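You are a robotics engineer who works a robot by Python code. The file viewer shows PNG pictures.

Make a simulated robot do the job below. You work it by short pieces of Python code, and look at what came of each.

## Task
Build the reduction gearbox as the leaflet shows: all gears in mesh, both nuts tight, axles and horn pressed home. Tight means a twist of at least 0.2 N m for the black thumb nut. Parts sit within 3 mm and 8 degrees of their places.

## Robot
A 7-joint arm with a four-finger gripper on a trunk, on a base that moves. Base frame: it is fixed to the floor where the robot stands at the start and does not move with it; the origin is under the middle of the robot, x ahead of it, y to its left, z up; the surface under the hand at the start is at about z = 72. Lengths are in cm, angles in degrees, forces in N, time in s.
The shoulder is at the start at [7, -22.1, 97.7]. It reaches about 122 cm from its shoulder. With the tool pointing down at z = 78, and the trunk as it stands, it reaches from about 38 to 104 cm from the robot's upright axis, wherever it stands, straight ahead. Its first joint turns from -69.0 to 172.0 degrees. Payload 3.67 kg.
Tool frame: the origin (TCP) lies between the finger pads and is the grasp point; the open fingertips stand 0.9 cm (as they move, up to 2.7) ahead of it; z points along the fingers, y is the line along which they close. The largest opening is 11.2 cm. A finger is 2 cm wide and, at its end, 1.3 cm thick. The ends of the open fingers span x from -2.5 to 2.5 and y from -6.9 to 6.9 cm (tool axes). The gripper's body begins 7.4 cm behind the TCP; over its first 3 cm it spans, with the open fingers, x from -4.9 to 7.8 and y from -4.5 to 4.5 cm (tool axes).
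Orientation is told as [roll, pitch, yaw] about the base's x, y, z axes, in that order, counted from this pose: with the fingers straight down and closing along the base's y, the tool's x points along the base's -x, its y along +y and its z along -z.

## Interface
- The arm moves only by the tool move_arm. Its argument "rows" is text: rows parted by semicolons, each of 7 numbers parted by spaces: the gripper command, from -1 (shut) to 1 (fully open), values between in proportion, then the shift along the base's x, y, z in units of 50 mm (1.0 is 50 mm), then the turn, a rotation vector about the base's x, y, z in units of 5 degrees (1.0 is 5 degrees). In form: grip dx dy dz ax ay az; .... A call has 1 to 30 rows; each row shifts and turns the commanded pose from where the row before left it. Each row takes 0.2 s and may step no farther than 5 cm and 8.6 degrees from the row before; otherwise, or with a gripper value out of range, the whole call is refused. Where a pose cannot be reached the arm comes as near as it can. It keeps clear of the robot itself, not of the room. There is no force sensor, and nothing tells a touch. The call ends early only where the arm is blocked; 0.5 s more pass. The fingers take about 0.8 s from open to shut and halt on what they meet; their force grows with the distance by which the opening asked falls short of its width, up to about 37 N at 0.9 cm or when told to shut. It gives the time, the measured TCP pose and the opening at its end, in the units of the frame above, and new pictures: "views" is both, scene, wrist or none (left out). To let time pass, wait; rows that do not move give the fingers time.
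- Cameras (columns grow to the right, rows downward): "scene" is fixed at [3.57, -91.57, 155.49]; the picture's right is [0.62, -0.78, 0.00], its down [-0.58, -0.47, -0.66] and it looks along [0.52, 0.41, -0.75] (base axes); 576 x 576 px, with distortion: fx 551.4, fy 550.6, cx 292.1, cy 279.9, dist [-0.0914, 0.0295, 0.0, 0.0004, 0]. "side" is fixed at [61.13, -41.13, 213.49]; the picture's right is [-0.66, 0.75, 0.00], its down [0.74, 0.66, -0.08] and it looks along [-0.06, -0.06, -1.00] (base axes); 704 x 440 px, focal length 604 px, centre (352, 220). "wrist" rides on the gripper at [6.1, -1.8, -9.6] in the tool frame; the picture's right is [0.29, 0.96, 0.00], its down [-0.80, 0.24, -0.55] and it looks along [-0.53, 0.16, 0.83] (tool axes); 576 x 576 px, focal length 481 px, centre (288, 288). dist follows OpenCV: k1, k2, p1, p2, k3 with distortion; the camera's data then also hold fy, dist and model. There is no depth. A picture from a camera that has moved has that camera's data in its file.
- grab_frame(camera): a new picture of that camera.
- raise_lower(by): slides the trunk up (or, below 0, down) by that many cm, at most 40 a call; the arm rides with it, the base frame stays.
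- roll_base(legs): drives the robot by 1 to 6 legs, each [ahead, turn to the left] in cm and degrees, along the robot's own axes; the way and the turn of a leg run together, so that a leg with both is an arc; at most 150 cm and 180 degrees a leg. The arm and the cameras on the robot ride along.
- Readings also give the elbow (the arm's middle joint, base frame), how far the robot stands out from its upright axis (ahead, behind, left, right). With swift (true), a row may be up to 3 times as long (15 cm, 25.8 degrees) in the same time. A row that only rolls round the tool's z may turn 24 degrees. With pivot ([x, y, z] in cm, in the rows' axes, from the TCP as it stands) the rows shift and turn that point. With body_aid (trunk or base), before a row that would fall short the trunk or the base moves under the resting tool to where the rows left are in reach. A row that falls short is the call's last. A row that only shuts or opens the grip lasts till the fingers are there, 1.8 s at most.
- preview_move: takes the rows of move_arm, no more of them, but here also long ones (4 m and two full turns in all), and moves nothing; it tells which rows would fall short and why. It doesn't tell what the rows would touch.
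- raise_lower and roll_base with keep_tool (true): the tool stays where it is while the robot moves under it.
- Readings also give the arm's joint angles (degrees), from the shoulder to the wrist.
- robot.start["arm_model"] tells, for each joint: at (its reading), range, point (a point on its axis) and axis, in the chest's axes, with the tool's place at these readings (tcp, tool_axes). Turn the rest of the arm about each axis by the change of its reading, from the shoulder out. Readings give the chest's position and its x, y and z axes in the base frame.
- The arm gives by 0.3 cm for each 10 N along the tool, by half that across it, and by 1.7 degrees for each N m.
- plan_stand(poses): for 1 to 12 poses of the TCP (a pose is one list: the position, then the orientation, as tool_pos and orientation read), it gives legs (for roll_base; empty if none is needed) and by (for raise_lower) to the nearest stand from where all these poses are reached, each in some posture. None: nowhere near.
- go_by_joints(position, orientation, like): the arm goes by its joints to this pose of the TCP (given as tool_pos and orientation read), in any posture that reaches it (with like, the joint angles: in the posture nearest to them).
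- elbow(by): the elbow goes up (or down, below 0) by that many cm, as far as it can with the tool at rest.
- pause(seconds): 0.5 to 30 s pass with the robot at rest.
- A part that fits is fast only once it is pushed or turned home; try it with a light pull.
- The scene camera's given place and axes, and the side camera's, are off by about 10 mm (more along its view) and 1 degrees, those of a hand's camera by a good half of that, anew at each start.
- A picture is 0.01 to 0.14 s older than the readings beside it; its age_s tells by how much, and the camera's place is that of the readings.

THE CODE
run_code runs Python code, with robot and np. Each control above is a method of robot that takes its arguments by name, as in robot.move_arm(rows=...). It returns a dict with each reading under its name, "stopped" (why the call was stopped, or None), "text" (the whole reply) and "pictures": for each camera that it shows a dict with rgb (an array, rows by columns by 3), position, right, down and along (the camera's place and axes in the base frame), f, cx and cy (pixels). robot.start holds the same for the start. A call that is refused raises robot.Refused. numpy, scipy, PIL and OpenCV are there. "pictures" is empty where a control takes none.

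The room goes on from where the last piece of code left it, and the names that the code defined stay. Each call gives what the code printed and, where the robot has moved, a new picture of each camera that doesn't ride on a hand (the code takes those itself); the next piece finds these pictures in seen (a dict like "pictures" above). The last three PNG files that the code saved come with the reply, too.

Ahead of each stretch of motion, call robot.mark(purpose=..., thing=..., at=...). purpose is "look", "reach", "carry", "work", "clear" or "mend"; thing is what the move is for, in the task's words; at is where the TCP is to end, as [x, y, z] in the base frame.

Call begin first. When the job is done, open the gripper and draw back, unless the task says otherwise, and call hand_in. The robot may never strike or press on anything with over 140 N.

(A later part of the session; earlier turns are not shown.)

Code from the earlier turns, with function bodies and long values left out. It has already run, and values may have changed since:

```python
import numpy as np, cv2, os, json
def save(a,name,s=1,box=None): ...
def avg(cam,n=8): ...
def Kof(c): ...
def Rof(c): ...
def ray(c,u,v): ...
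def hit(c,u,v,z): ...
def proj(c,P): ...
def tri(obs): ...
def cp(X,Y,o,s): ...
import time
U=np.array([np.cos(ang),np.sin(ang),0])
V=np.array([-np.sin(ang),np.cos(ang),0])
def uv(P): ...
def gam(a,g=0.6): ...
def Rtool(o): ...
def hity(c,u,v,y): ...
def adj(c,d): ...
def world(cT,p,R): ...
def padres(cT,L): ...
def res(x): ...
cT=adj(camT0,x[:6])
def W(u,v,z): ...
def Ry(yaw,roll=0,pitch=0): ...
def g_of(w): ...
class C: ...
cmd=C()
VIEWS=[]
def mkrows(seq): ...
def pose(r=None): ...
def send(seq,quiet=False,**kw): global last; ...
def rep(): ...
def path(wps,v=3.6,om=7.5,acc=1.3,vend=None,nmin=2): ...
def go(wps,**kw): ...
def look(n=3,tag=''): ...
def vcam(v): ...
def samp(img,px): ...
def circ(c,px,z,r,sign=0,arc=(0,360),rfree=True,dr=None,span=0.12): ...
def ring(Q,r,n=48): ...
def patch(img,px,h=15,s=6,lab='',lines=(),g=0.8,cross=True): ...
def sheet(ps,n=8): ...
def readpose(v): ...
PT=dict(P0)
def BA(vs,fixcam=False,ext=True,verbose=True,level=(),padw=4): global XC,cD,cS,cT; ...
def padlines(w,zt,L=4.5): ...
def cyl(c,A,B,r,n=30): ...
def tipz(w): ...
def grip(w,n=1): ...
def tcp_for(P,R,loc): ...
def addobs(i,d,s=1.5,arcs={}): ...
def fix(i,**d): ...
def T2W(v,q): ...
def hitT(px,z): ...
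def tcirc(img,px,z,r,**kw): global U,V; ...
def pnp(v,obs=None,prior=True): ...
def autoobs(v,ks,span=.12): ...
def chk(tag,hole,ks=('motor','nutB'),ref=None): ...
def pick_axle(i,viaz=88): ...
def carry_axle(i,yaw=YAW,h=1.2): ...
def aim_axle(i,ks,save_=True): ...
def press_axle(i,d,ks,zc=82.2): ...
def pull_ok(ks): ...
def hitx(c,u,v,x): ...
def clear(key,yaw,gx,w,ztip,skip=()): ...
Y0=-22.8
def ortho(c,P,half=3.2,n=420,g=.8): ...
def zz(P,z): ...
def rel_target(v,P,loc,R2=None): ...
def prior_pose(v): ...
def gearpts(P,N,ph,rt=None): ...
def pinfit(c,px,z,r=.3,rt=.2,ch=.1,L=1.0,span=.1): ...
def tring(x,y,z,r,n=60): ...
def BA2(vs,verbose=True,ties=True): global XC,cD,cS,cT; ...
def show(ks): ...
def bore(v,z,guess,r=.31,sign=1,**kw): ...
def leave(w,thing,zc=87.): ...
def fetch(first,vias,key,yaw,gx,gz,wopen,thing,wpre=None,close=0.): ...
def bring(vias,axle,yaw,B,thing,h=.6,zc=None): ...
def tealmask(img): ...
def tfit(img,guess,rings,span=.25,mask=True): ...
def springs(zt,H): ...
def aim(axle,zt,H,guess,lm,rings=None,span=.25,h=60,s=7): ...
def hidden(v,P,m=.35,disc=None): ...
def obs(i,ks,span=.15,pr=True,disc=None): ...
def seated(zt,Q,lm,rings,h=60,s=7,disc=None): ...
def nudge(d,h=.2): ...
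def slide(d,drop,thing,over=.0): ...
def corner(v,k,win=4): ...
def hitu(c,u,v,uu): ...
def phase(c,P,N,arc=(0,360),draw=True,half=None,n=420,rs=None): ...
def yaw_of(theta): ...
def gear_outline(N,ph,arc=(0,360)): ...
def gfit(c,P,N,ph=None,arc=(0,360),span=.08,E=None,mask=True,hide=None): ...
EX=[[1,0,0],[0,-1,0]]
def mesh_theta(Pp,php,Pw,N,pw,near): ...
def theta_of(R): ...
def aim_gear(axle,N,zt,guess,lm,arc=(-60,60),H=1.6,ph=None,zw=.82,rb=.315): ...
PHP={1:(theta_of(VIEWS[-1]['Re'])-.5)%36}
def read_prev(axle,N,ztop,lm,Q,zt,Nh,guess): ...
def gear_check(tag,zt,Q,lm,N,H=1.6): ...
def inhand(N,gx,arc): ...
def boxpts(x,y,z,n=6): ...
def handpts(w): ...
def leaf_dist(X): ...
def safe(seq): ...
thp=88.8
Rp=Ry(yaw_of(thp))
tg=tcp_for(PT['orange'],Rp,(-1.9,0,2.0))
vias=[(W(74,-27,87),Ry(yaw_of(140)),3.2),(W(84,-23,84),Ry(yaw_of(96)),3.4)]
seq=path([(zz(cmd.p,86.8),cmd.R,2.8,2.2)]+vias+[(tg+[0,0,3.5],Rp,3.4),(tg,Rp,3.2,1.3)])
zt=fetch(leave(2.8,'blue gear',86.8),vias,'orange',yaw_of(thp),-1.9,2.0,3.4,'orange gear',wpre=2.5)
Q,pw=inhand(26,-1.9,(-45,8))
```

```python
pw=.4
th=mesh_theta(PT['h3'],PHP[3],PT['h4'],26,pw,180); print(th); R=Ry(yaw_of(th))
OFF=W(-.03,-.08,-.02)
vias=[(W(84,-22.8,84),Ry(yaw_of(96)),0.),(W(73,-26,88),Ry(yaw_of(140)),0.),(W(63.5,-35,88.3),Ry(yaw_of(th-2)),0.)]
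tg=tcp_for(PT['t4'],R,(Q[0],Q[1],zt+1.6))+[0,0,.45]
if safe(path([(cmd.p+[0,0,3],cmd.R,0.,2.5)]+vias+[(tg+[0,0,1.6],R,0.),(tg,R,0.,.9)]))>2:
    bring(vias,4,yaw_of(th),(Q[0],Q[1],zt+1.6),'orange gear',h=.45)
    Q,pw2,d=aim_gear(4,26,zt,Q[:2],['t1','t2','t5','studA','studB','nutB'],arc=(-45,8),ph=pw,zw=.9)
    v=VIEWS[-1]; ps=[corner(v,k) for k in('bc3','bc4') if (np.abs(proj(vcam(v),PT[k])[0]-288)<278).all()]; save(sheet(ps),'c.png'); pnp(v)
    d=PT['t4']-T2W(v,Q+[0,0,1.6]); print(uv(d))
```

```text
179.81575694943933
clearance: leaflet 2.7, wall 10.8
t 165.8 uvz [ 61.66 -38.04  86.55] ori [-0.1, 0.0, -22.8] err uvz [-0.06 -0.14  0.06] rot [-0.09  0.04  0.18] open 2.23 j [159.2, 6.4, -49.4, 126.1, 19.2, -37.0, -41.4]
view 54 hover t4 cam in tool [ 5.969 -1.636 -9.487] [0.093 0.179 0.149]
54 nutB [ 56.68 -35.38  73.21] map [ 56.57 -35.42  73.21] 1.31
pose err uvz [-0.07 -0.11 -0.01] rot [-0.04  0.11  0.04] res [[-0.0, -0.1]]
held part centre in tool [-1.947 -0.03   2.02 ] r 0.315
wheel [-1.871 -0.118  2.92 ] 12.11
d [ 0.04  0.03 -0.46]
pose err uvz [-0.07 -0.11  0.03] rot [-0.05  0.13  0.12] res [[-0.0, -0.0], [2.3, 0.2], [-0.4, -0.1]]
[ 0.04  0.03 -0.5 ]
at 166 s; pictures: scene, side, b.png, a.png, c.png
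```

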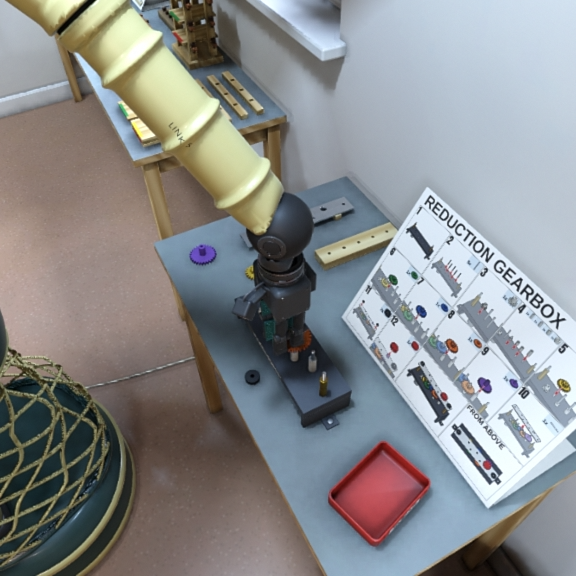

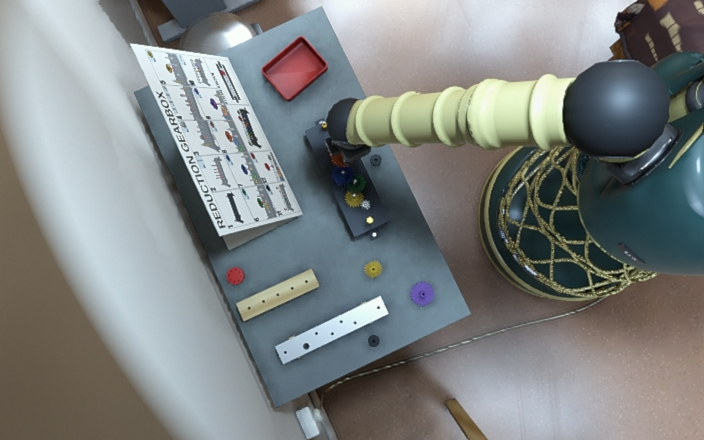

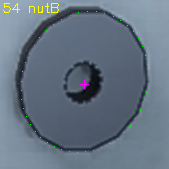

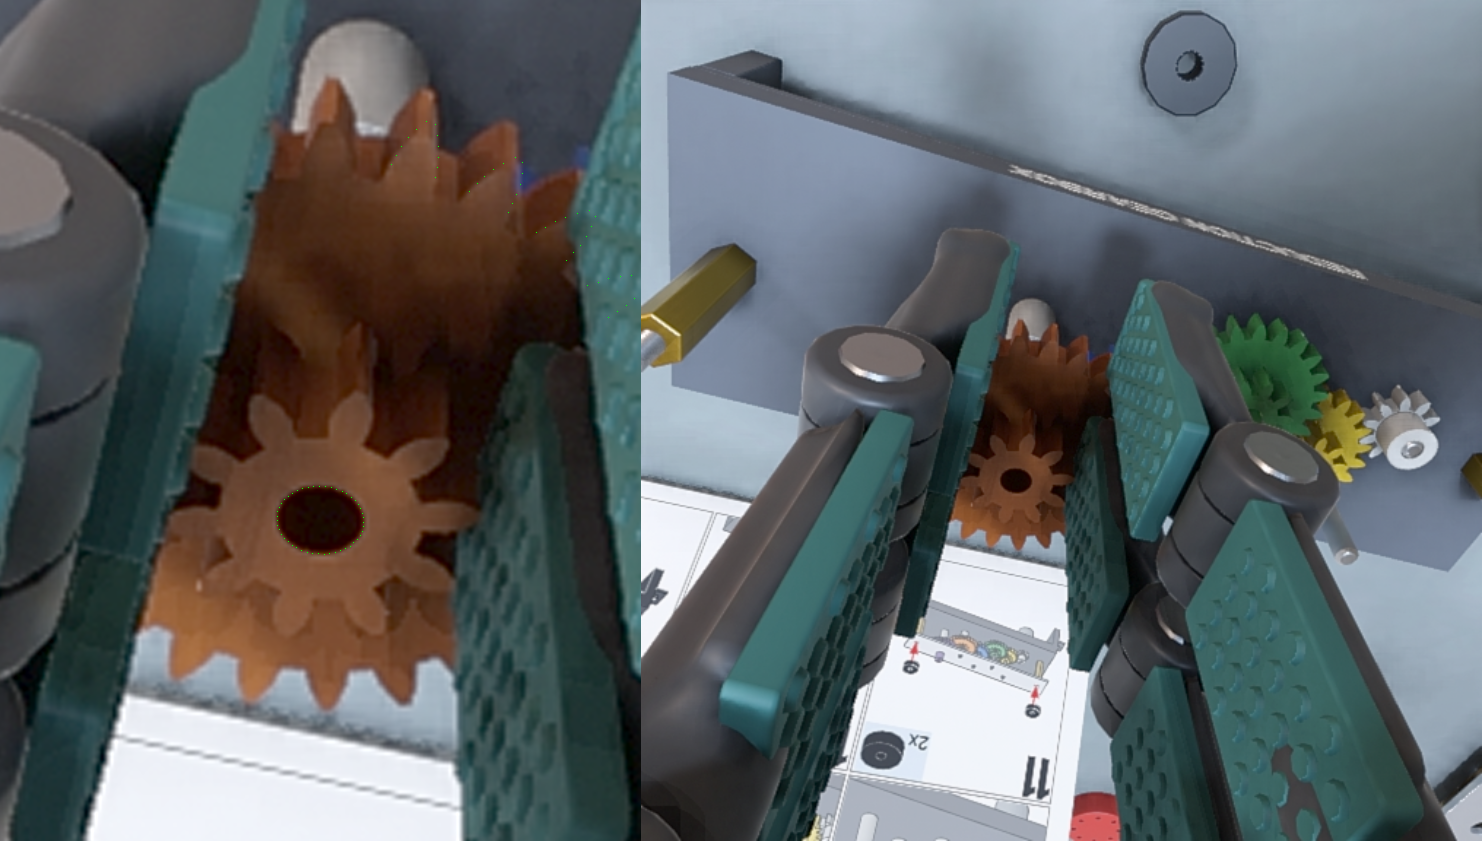

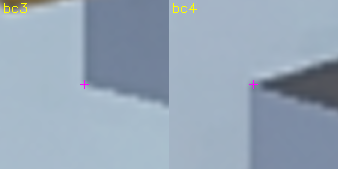

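```python
slide(d*[.8,.8,1],82.4-79.55,'orange gear')
PHP[4]=gear_check('orange in mesh',zt,Q,['nutB'],26); print(PHP)
```

```text
t 167.6 uvz [ 61.77 -37.97  83.14] ori [-0.1, 0.1, -22.8] err uvz [ 0.02 -0.1  -0.  ] rot [-0.05  0.13  0.18] open 2.23 j [157.3, 9.3, -48.0, 126.7, 19.7, -32.9, -41.7]
view 55 orange in mesh cam in tool [ 6.139 -1.712 -9.706] [0.132 0.119 0.141]
55 nutB [ 56.69 -35.33  73.21] map [ 56.57 -35.42  73.21] 1.309
pose err uvz [-0.07 -0.13  0.04] rot [-0.1   0.23  0.12] res [[-0.0, -0.1]]
pinion in tool [-1.969 -0.05   2.02 ] 35.27 gear bottom z 79.55
{1: np.float64(2.6267800971132385), 2: np.float64(31.804076862193256), 3: np.float64(28.78990160857626), 4: np.float64(35.212836192229986)}
at 168 s; pictures: scene, side, b.png, a.png
```

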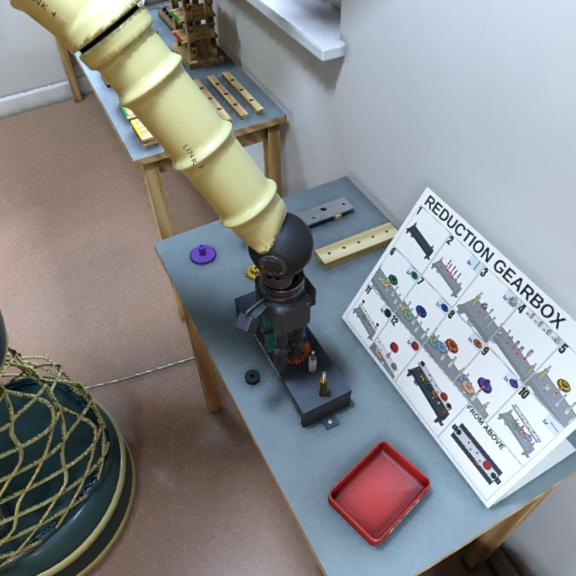

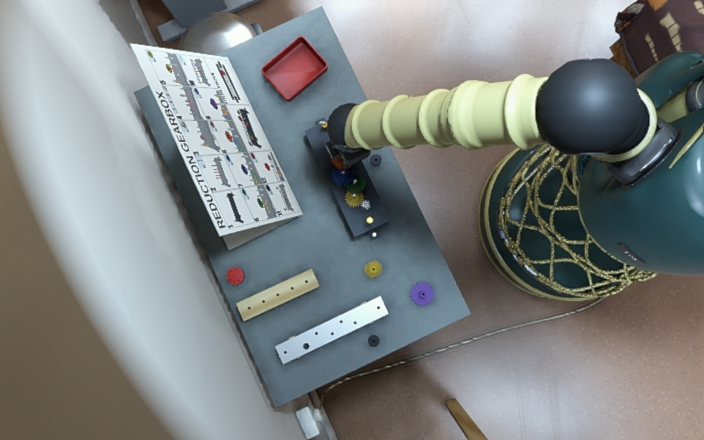

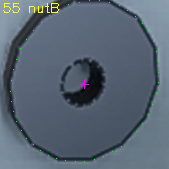

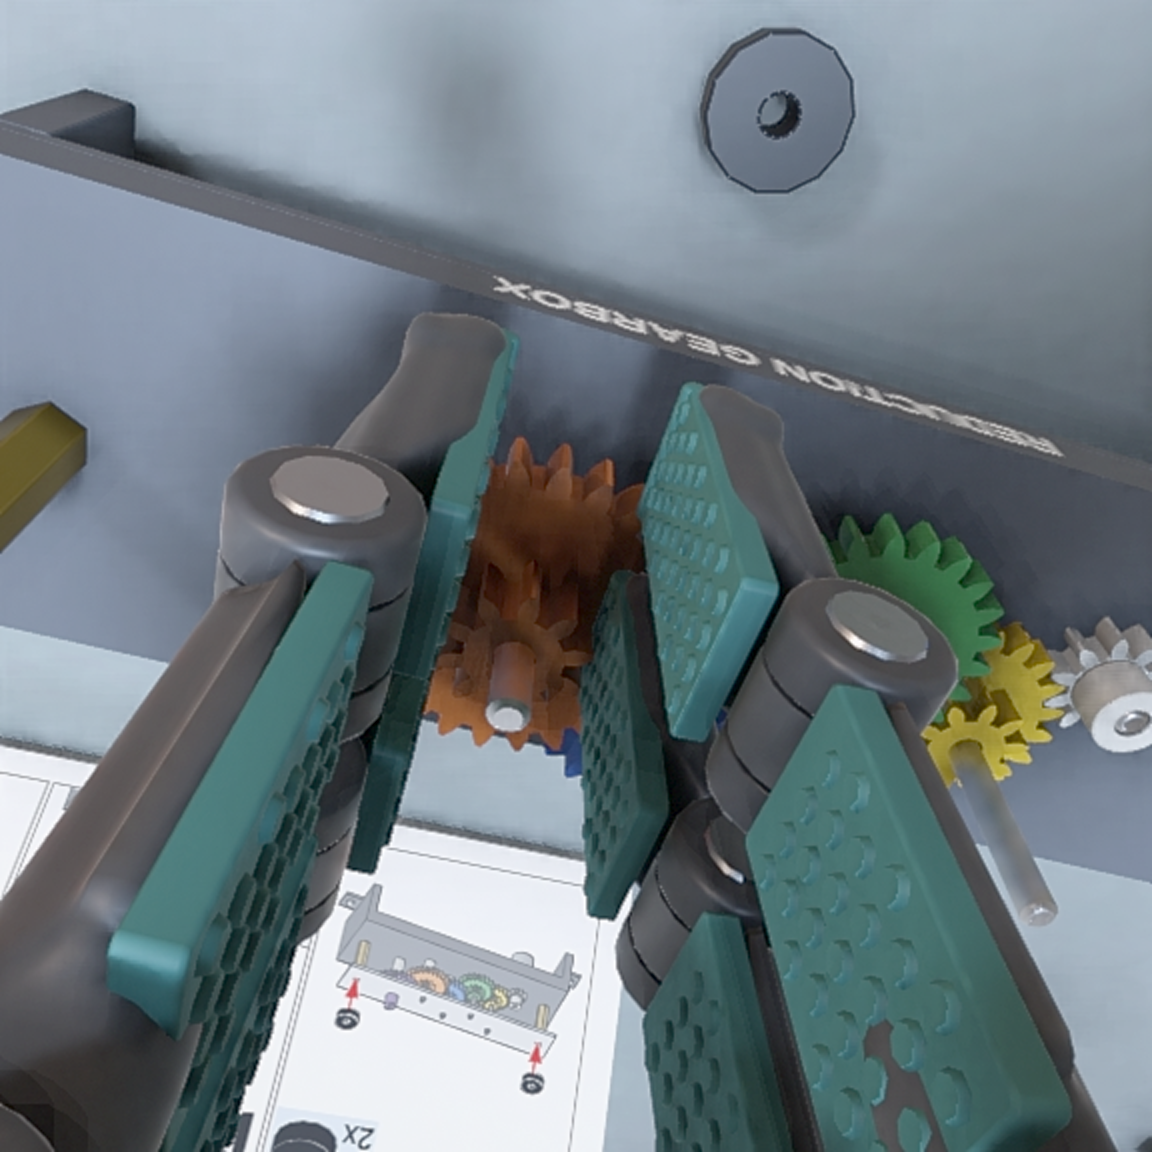

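```python
PHP[4]=.2
R=Ry(Y0); OFF=W(-.04,-.03,-.03)
tg=tcp_for(PT['purple'],R,(1.7,0,1.3))
first=leave(2.8,'orange gear',87.)
robot.mark(purpose='reach',thing='purple gear',at=tg.round(1).tolist())
go(first+[(W(61.5,-22,87.5),R,2.8),(W(62,-8,85.5),R,2.8),(tg+[0,0,3.6],R,2.8)])
v=look(tag='over purple'); prior_pose(v); c=vcam(v)
px,Qp,r=circ(c,proj(c,PT['purple'])[0],75.0,.3,1,span=.25); print(uv(Qp),r)
Pw,pw_,Lw=gfit(c,zz(Qp,72.62),27,None,mask=False,span=.12); print(uv(Pw),pw_)
save(patch(v['rgb'],np.array(px)-[0,20],h=110,s=5,lines=[proj(c,ring(Qp,r)),Lw],g=.7,cross=False),'a.png')
```

```text
t 171.9 uvz [62.38 -2.74 79.99] ori [0.0, -0.1, -22.7] err uvz [ 0.1  -0.18  0.1 ] rot [-0.04 -0.09  0.1 ] open 2.83 j [153.1, -12.5, -13.5, 129.0, 34.3, -31.2, -14.2]
view 56 over purple cam in tool [ 6.044 -1.863 -9.591] [0.118 0.043 0.156]
[60.5  -2.67 75.  ] 0.3138395235543802
[60.56 -2.65 72.62] 4.226871440828566
at 172 s; pictures: scene, side, a.png
```

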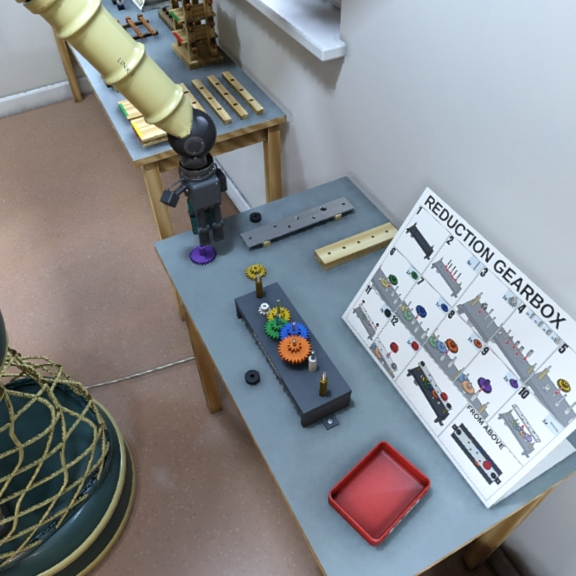

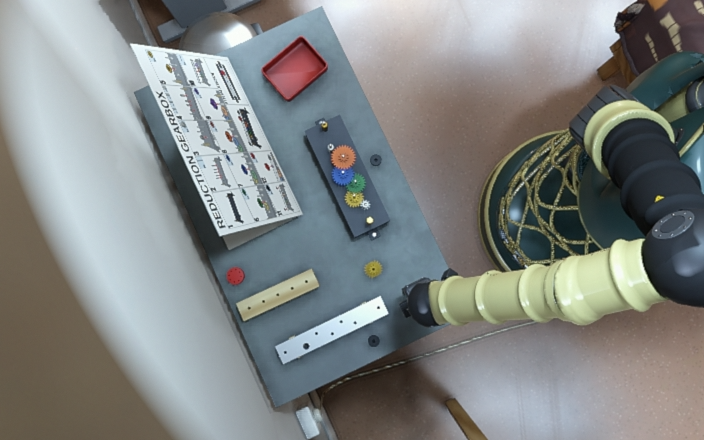

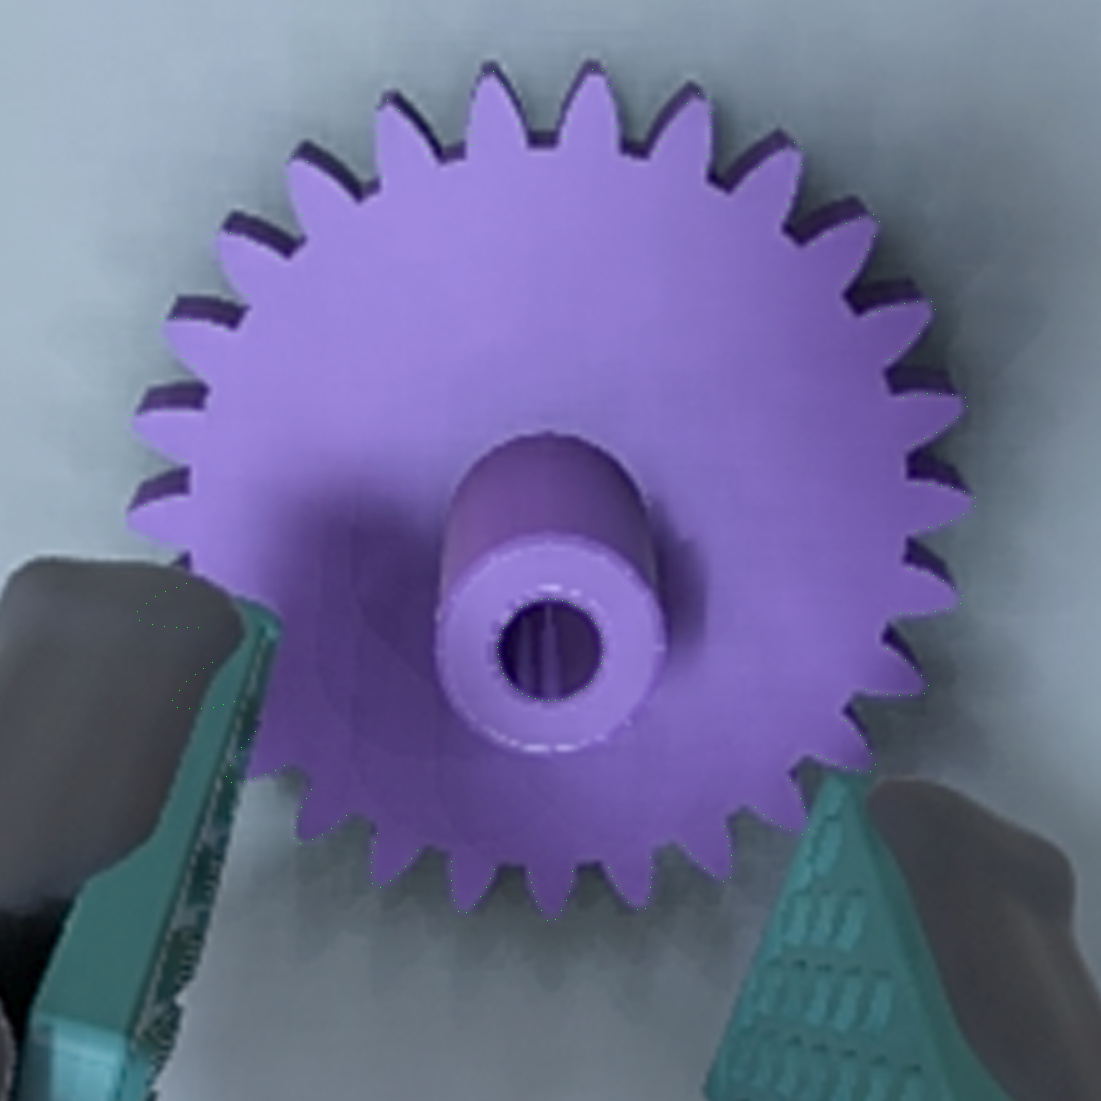

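```python
PT['purple']=zz(Pw,74.85)
tg=rel_target(v,PT['purple'],(1.7,-.04,1.3))
send(path([(tg+[0,0,1.6],R,2.5),(tg,R,2.3,1.2)])+[(tg,R,1.5),(tg,R,0.)])
v=look(n=1,tag='purple gripped'); prior_pose(v); zt=(v['pe'][2]+cmd.p[2])/2-74.85; print(zt)
ct=dict(cT); ct['rgb']=v['rgb']
Q,px,L=bore(v,zt,(1.7,-.05),span=.25)
Pw,pw,Lw=gfit(ct,Q+[0,0,2.22],27,None,arc=(-70,70),E=EX,mask=False,span=.06); print('wheel',Pw.round(3),pw)
save(patch(v['rgb'],np.array(px)-[0,45],h=120,s=4,lines=[L,Lw],g=.6,cross=False),'a.png')
```

```text
t 173.6 uvz [62.03 -2.45 76.11] ori [0.0, 0.1, -22.7] err uvz [-0.09 -0.09  0.06] rot [0.04 0.09 0.1 ] open 1.35 j [149.3, -10.4, -11.7, 129.4, 35.6, -26.1, -14.9]
view 57 purple gripped cam in tool [ 6.126 -1.797 -9.559] [0.113 0.073 0.122]
1.2208606298949007
held part centre in tool [ 1.563 -0.02   1.221] r 0.312
wheel [ 1.552 -0.032  3.441] 10.317902341707729
at 174 s; pictures: scene, side, a.png
```

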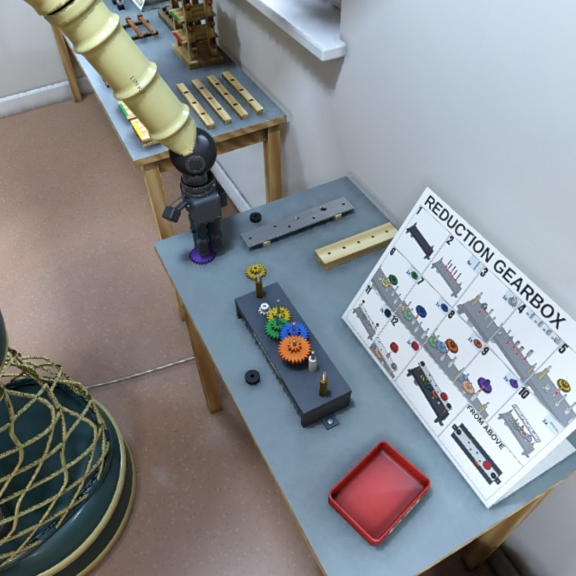

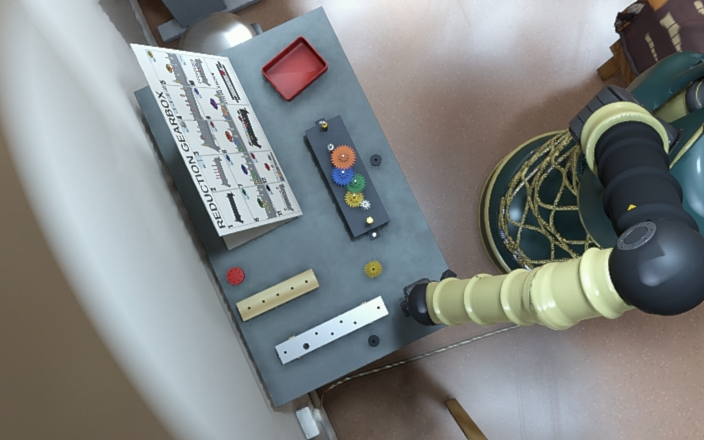

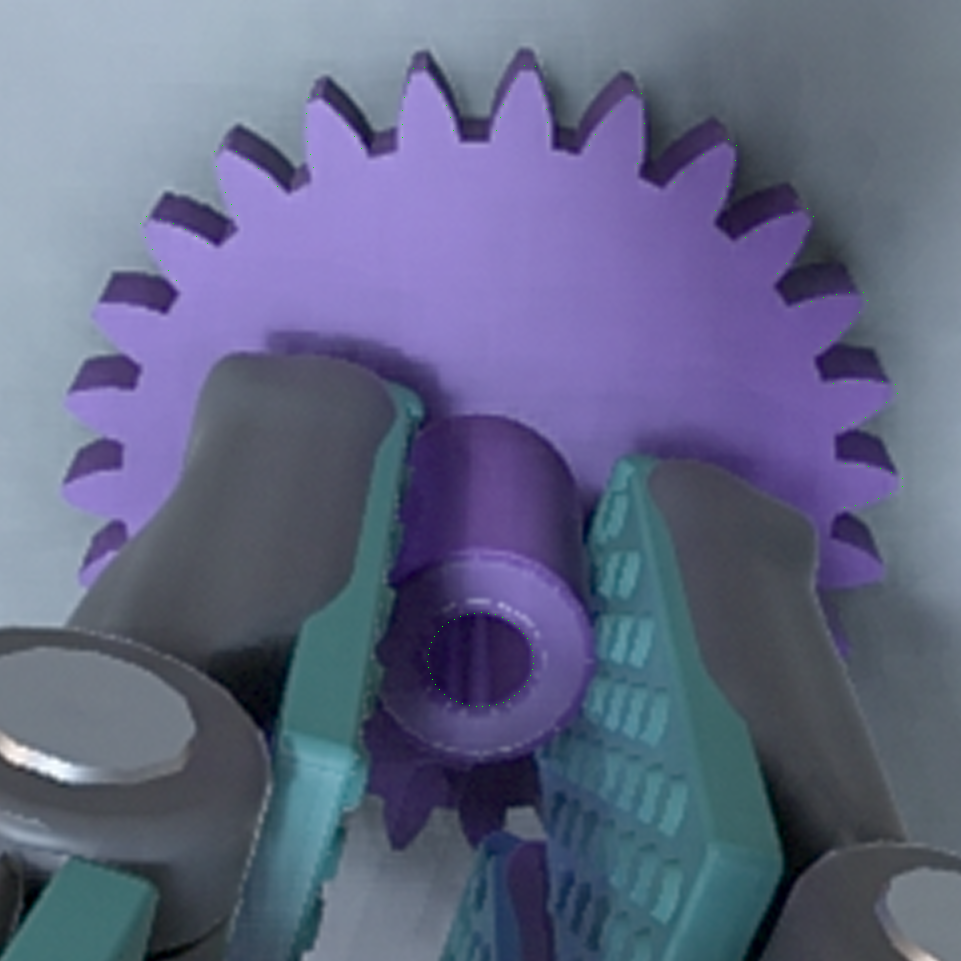

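```python
pw=pw-np.degrees((Pw[1]-Q[1])/2.7); HP=2.9
th=mesh_theta(PT['h4'],PHP[4],PT['h5'],27,pw,180); print(th); R=Ry(yaw_of(th))
OFF=W(-.05,-.1,0)
bring([(W(63,-8,86),R,0.),(W(65,-19,89.1),R,0.),(W(66.5,-37,89.1),R,0.)],5,yaw_of(th),(Q[0],Q[1],zt+HP),'purple gear',h=.45)
Q,pw2,d=aim_gear(5,27,zt,Q[:2],['t3','t2','t4','studB'],ph=pw,zw=2.22,H=HP)
v=VIEWS[-1]; c=vcam(v); Pp,pp,Lp=gfit(c,zz(PT['h4'],81.1),10,PHP[4],mask=False,arc=(20,220)); print(uv(Pp),pp,PHP[4])
save(patch(v['rgb'],proj(c,Pp)[0],h=70,s=5,lines=[Lp],cross=False),'c.png')
```

```text
180.53498513452175
t 177.7 uvz [ 66.79 -41.11  87.  ] ori [0.0, 0.0, -22.4] err uvz [-0.02  0.11  0.03] rot [ 0.    0.   -0.13] open 1.35 j [159.3, 12.6, -47.8, 117.8, 11.2, -39.7, -35.1]
view 58 hover t5 cam in tool [ 6.051 -1.878 -9.59 ] [ 0.005  0.111 -0.061]
58 t3 [ 65.28 -34.65  82.39] map [ 65.25 -34.78  82.39] 0
58 t4 [ 63.64 -37.9   82.4 ] map [ 63.62 -38.01  82.4 ] 0
58 studB [ 64.41 -46.21  83.45] map [ 64.37 -46.32  83.45] 0
pose err uvz [-0.01 -0.05 -0.  ] rot [ 0.01  0.04 -0.09] res [[-0.1, -0.2], [0.1, 0.1], [-0.1, -0.0]]
held part centre in tool [ 1.555 -0.031  1.221] r 0.321
wheel [ 1.549 -0.041  3.441] 10.18
d [-0.04 -0.04 -0.45]
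[ 63.63 -38.04  81.1 ] 0.4217854772985551 0.2
at 178 s; pictures: scene, side, b.png, a.png, c.png
```

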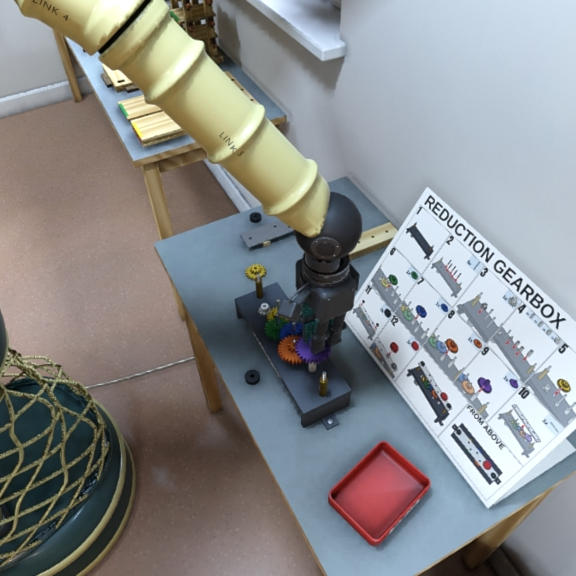

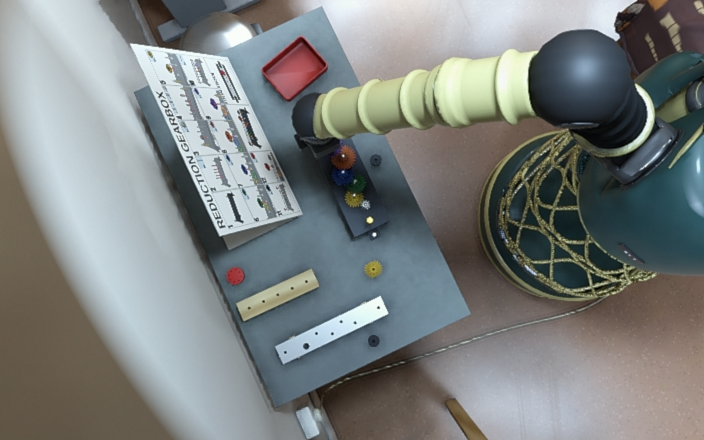

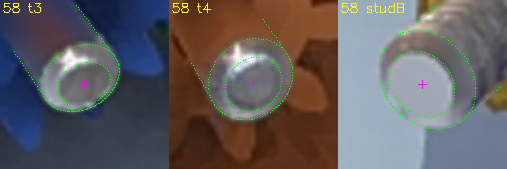

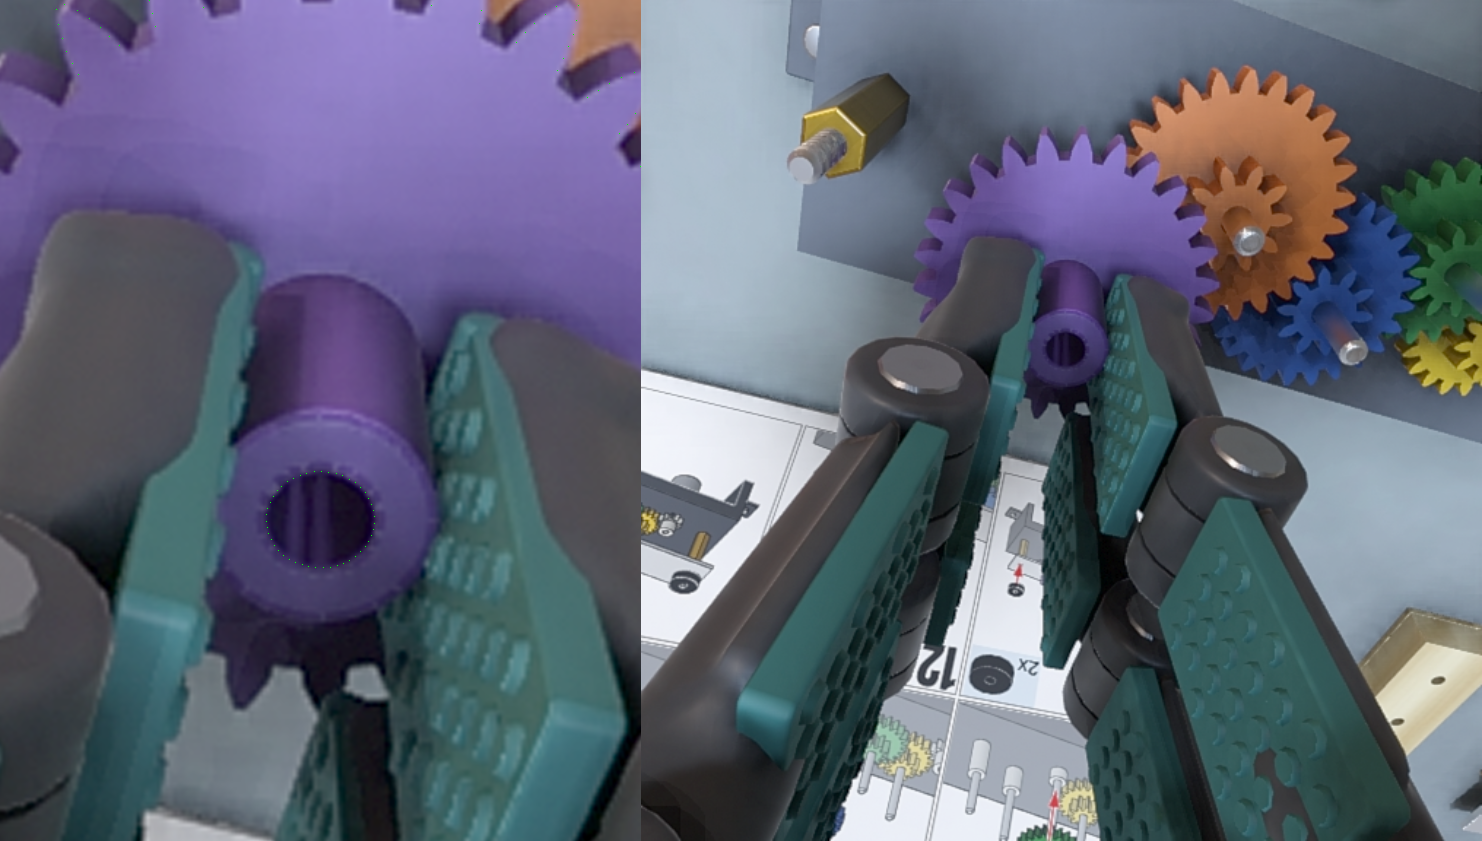

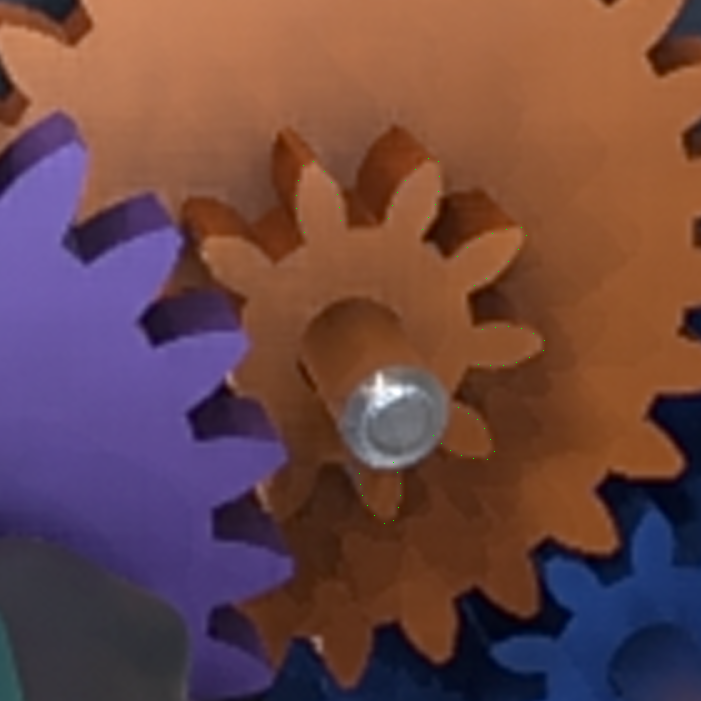

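```python
slide(d*[.8,.8,1],82.4-80.28,'purple gear')
v=look(tag='purple in mesh'); i=len(VIEWS)-1; ps=obs(i,['t3','t4','studB'],span=.15,disc=[(Q[0],Q[1],zt+2.22,2.9)]); pnp(v,prior=False); save(sheet(ps),'b.png')
Q2,px,L=bore(v,zt,Q[:2],span=.1); print('hub top',uv(T2W(v,Q2)))
save(gam(v,.6),'a.png',2)
show(['pA','p1','p2','p3','p4','p5','pB','plc1','plc2','plc3','plc4','studA','studB','t1','t2','t3','t4','t5'])
```

```text
t 179.1 uvz [ 66.85 -41.4   84.47] ori [0.1, 0.1, -22.4] err uvz [ 0.07 -0.15  0.07] rot [ 0.13  0.05 -0.14] open 1.35 j [157.9, 14.4, -47.1, 118.3, 11.4, -37.1, -35.2]
view 59 purple in mesh cam in tool [ 6.011 -1.762 -9.443] [ 0.02   0.083 -0.052]
59 t3 [ 65.35 -34.86  82.39] map [ 65.25 -34.78  82.39] 0
59 t4 [ 63.73 -38.09  82.4 ] map [ 63.62 -38.01  82.4 ] 0
59 studB [ 64.48 -46.34  83.45] map [ 64.37 -46.32  83.45] 0
pose err uvz [-0.01 -0.1   0.04] rot [ 0.13  0.12 -0.09] res [[-0.0, -0.1], [0.1, 0.1], [-0.1, 0.0]]
held part centre in tool [ 1.555 -0.032  1.221] r 0.32
hub top [ 65.21 -41.4   83.23]
pA [71.05 -4.22 73.67]; p1 [77.36 -3.46 73.67]; p2 [80.11 -5.02 73.67]; p3 [83.1  -3.44 73.67]; p4 [86.35 -5.04 73.67]; p5 [89.68 -3.5  73.67]; pB [94.59 -4.29 73.67]; plc1 [69.54 -2.02 73.71]; plc2 [69.53 -6.36 73.71]; plc3 [96.11 -6.43 73.7 ]; plc4 [96.09 -2.06 73.71]; studA [ 64.51 -22.65  83.44]; studB [ 64.37 -46.32  83.45]; t1 [ 65.28 -29.    82.4 ]; t2 [ 63.67 -31.77  82.4 ]; t3 [ 65.25 -34.78  82.39]; t4 [ 63.62 -38.01  82.4 ]; t5 [ 65.2  -41.36  82.4 ]
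at 179 s; pictures: scene, side, b.png, a.png
```

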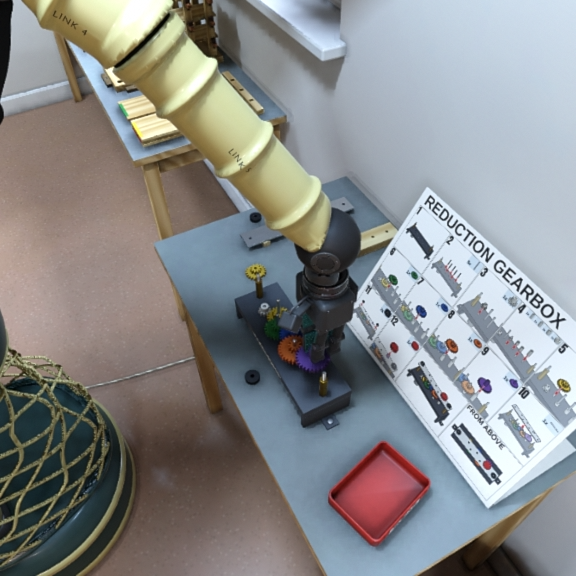

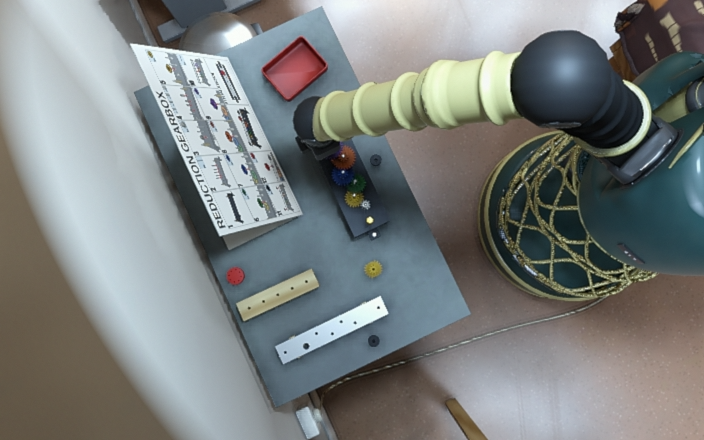

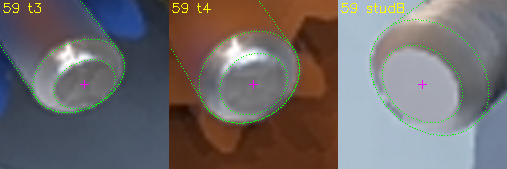

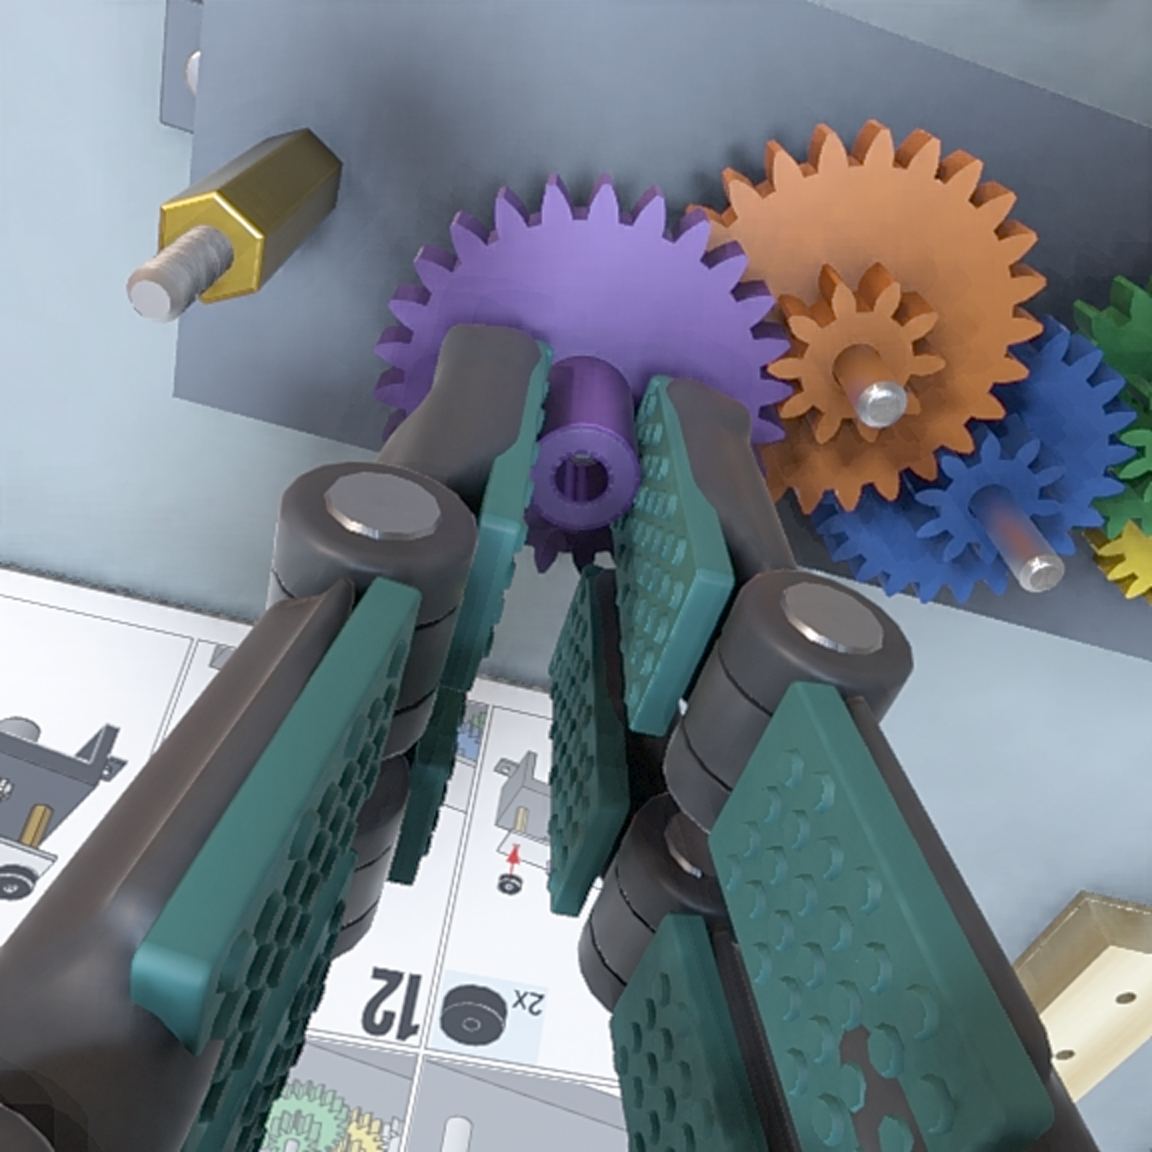

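```python
def zon(c,px,P):
    r=ray(c,*px); p=c['position']; t=((P-p)[:2]@r[:2])/(r[:2]@r[:2]); return p[2]+t*r[2]
print('standoff top',zon(vcam(VIEWS[59]),cp(209.5,248,(0,0),2),PT['studB']),zon(vcam(VIEWS[5]),cp(188,137,(0,0),1.5),PT['studA']))
ps=[]
for i,ks in {27:['bc1'],28:['bc1'],31:['bc1'],34:['bc2'],35:['bc2'],41:['bc3'],44:['bc1','bc2'],47:['bc1','bc2'],48:['bc1'],54:['bc2'],58:['bc3'],59:['bc3'],42:['bc3'],5:['bc2'],21:['bc4'],24:['bc2']}.items():
    for k in ks:
        a=corner(VIEWS[i],k); cv2.putText(a,str(i),(100,12),0,.45,(255,255,0),1); ps.append(a)
save(sheet(ps),'a.png')
```

```text
standoff top 81.55901593442425 81.49695303277946
at 179 s; pictures: a.png
```

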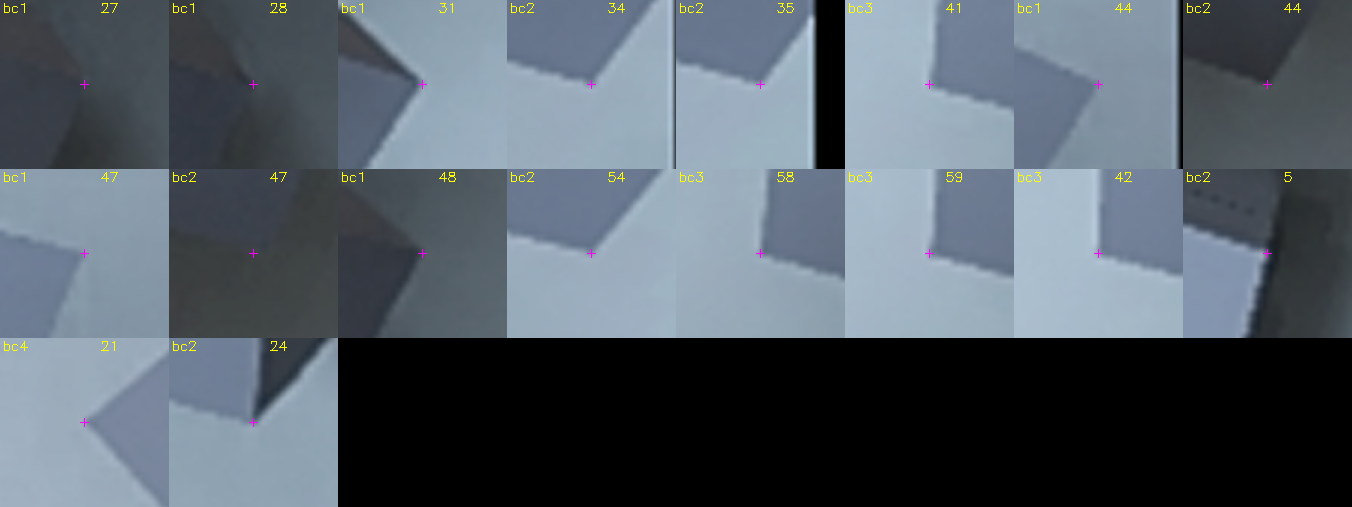

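```python
VIEWS[47]['obs'].pop('bc2'); VIEWS[34]['obs'].pop('motor',None)
for i in(42,59): VIEWS[i]['obs'].pop('studB',None) if i==42 else None
BAV=[0,1,2,3,5,6,12,15,18,21,24,25,27,28,31,34,35,38,41,44,47,48,51,52,54,58,59]
t0=time.time(); BA2([VIEWS[i] for i in BAV],verbose=False); print(time.time()-t0)
show(['pA','p1','p2','p3','p4','p5','pB','plc1','plc2','plc3','plc4','studA','studB','t1','t2','t3','t4','t5','h1','h2','h3','h4','h5','bc1','bc2','bc3','bc4','nutB','tc1'])
def fit2(A,B):
    A=np.array(A)[:,:2];B=np.array(B)[:,:2]; a=A-A.mean(0); b=B-B.mean(0)
    ang=np.arctan2((a[:,0]*b[:,1]-a[:,1]*b[:,0]).sum(),(a*b).sum()); Rm=np.array([[np.cos(ang),-np.sin(ang)],[np.sin(ang),np.cos(ang)]])
    return np.degrees(ang),B.mean(0)-Rm@A.mean(0),(a@Rm.T-b)
a_,t_,e_=fit2([PT[k] for k in['pA','p1','p2','p3','p4','p5','pB']],[PT[k] for k in['studA','t1','t2','t3','t4','t5','studB']]); print(a_,(e_@np.array([U[:2],V[:2]]).T).round(3))
```

```text
cam [ 0.674  0.294  0.671  0.475 -0.249  0.539] off [-0.03 -0.05 -0.02  0.04  0.1  -0.07] cost 166.1
6.677774906158447
pA [71.05 -4.22 73.67]; p1 [77.36 -3.46 73.67]; p2 [80.12 -5.02 73.67]; p3 [83.1  -3.45 73.67]; p4 [86.35 -5.05 73.67]; p5 [89.68 -3.5  73.67]; pB [94.59 -4.29 73.67]; plc1 [69.55 -2.03 73.71]; plc2 [69.53 -6.36 73.71]; plc3 [96.12 -6.44 73.7 ]; plc4 [96.09 -2.06 73.71]; studA [ 64.54 -22.67  83.48]; studB [ 64.39 -46.26  83.49]; t1 [ 65.3  -29.    82.42]; t2 [ 63.69 -31.77  82.41]; t3 [ 65.27 -34.78  82.41]; t4 [ 63.65 -38.    82.41]; t5 [ 65.23 -41.34  82.42]; h1 [ 65.29 -29.01  77.09]; h2 [ 63.69 -31.77  77.09]; h3 [ 65.27 -34.77  77.09]; h4 [ 63.64 -38.    77.08]; h5 [ 65.23 -41.33  77.09]; bc1 [ 60.06 -20.94  77.08]; bc2 [ 69.04 -21.    77.09]; bc3 [ 68.89 -48.    77.07]; bc4 [ 59.89 -47.93  77.08]; nutB [ 56.6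  -35.41  73.25]; tc1 [52.39  6.32 71.96]
-90.18855520803068 [[-0.002 -0.03 ]
 [-0.02  -0.012]
 [ 0.026  0.007]
 [ 0.007  0.018]
 [ 0.016 -0.006]
 [-0.034  0.008]
 [ 0.009  0.014]]
at 179 s; pictures: none, as the robot has not moved
```

```python
PT['plate']=(PT['pA']+PT['pB'])/2
OFF=W(-.03,-.05,-.03)
Rp=Ry(yaw_of(179.83))
zt=fetch(leave(2.0,'purple gear',87.3),[(W(70,-30,88),Rp,3.5),(W(80,-9,84),Rp,5.8)],'plate',yaw_of(179.83),0,1.6,5.9,'top plate',wpre=4.6)
v=look(tag='plate gripped'); prior_pose(v)
save(gam(v,.8),'a.png',2)
```

```text
t 184.9 uvz [82.83 -4.34 75.3 ] ori [-0.1, 0.0, -22.9] err uvz [-0.02 -0.13  0.  ] rot [-0.09  0.04  0.07] open 4.37 j [135.2, -4.9, -20.4, 101.3, 27.8, -40.0, -10.6]
view 60 plate gripped cam in tool [ 6.044 -1.821 -9.417] [0.145 0.034 0.138]
top of part at tool z 1.571
view 61 plate gripped cam in tool [ 6.044 -1.821 -9.417] [0.145 0.034 0.138]
at 185 s; pictures: scene, side, a.png
```

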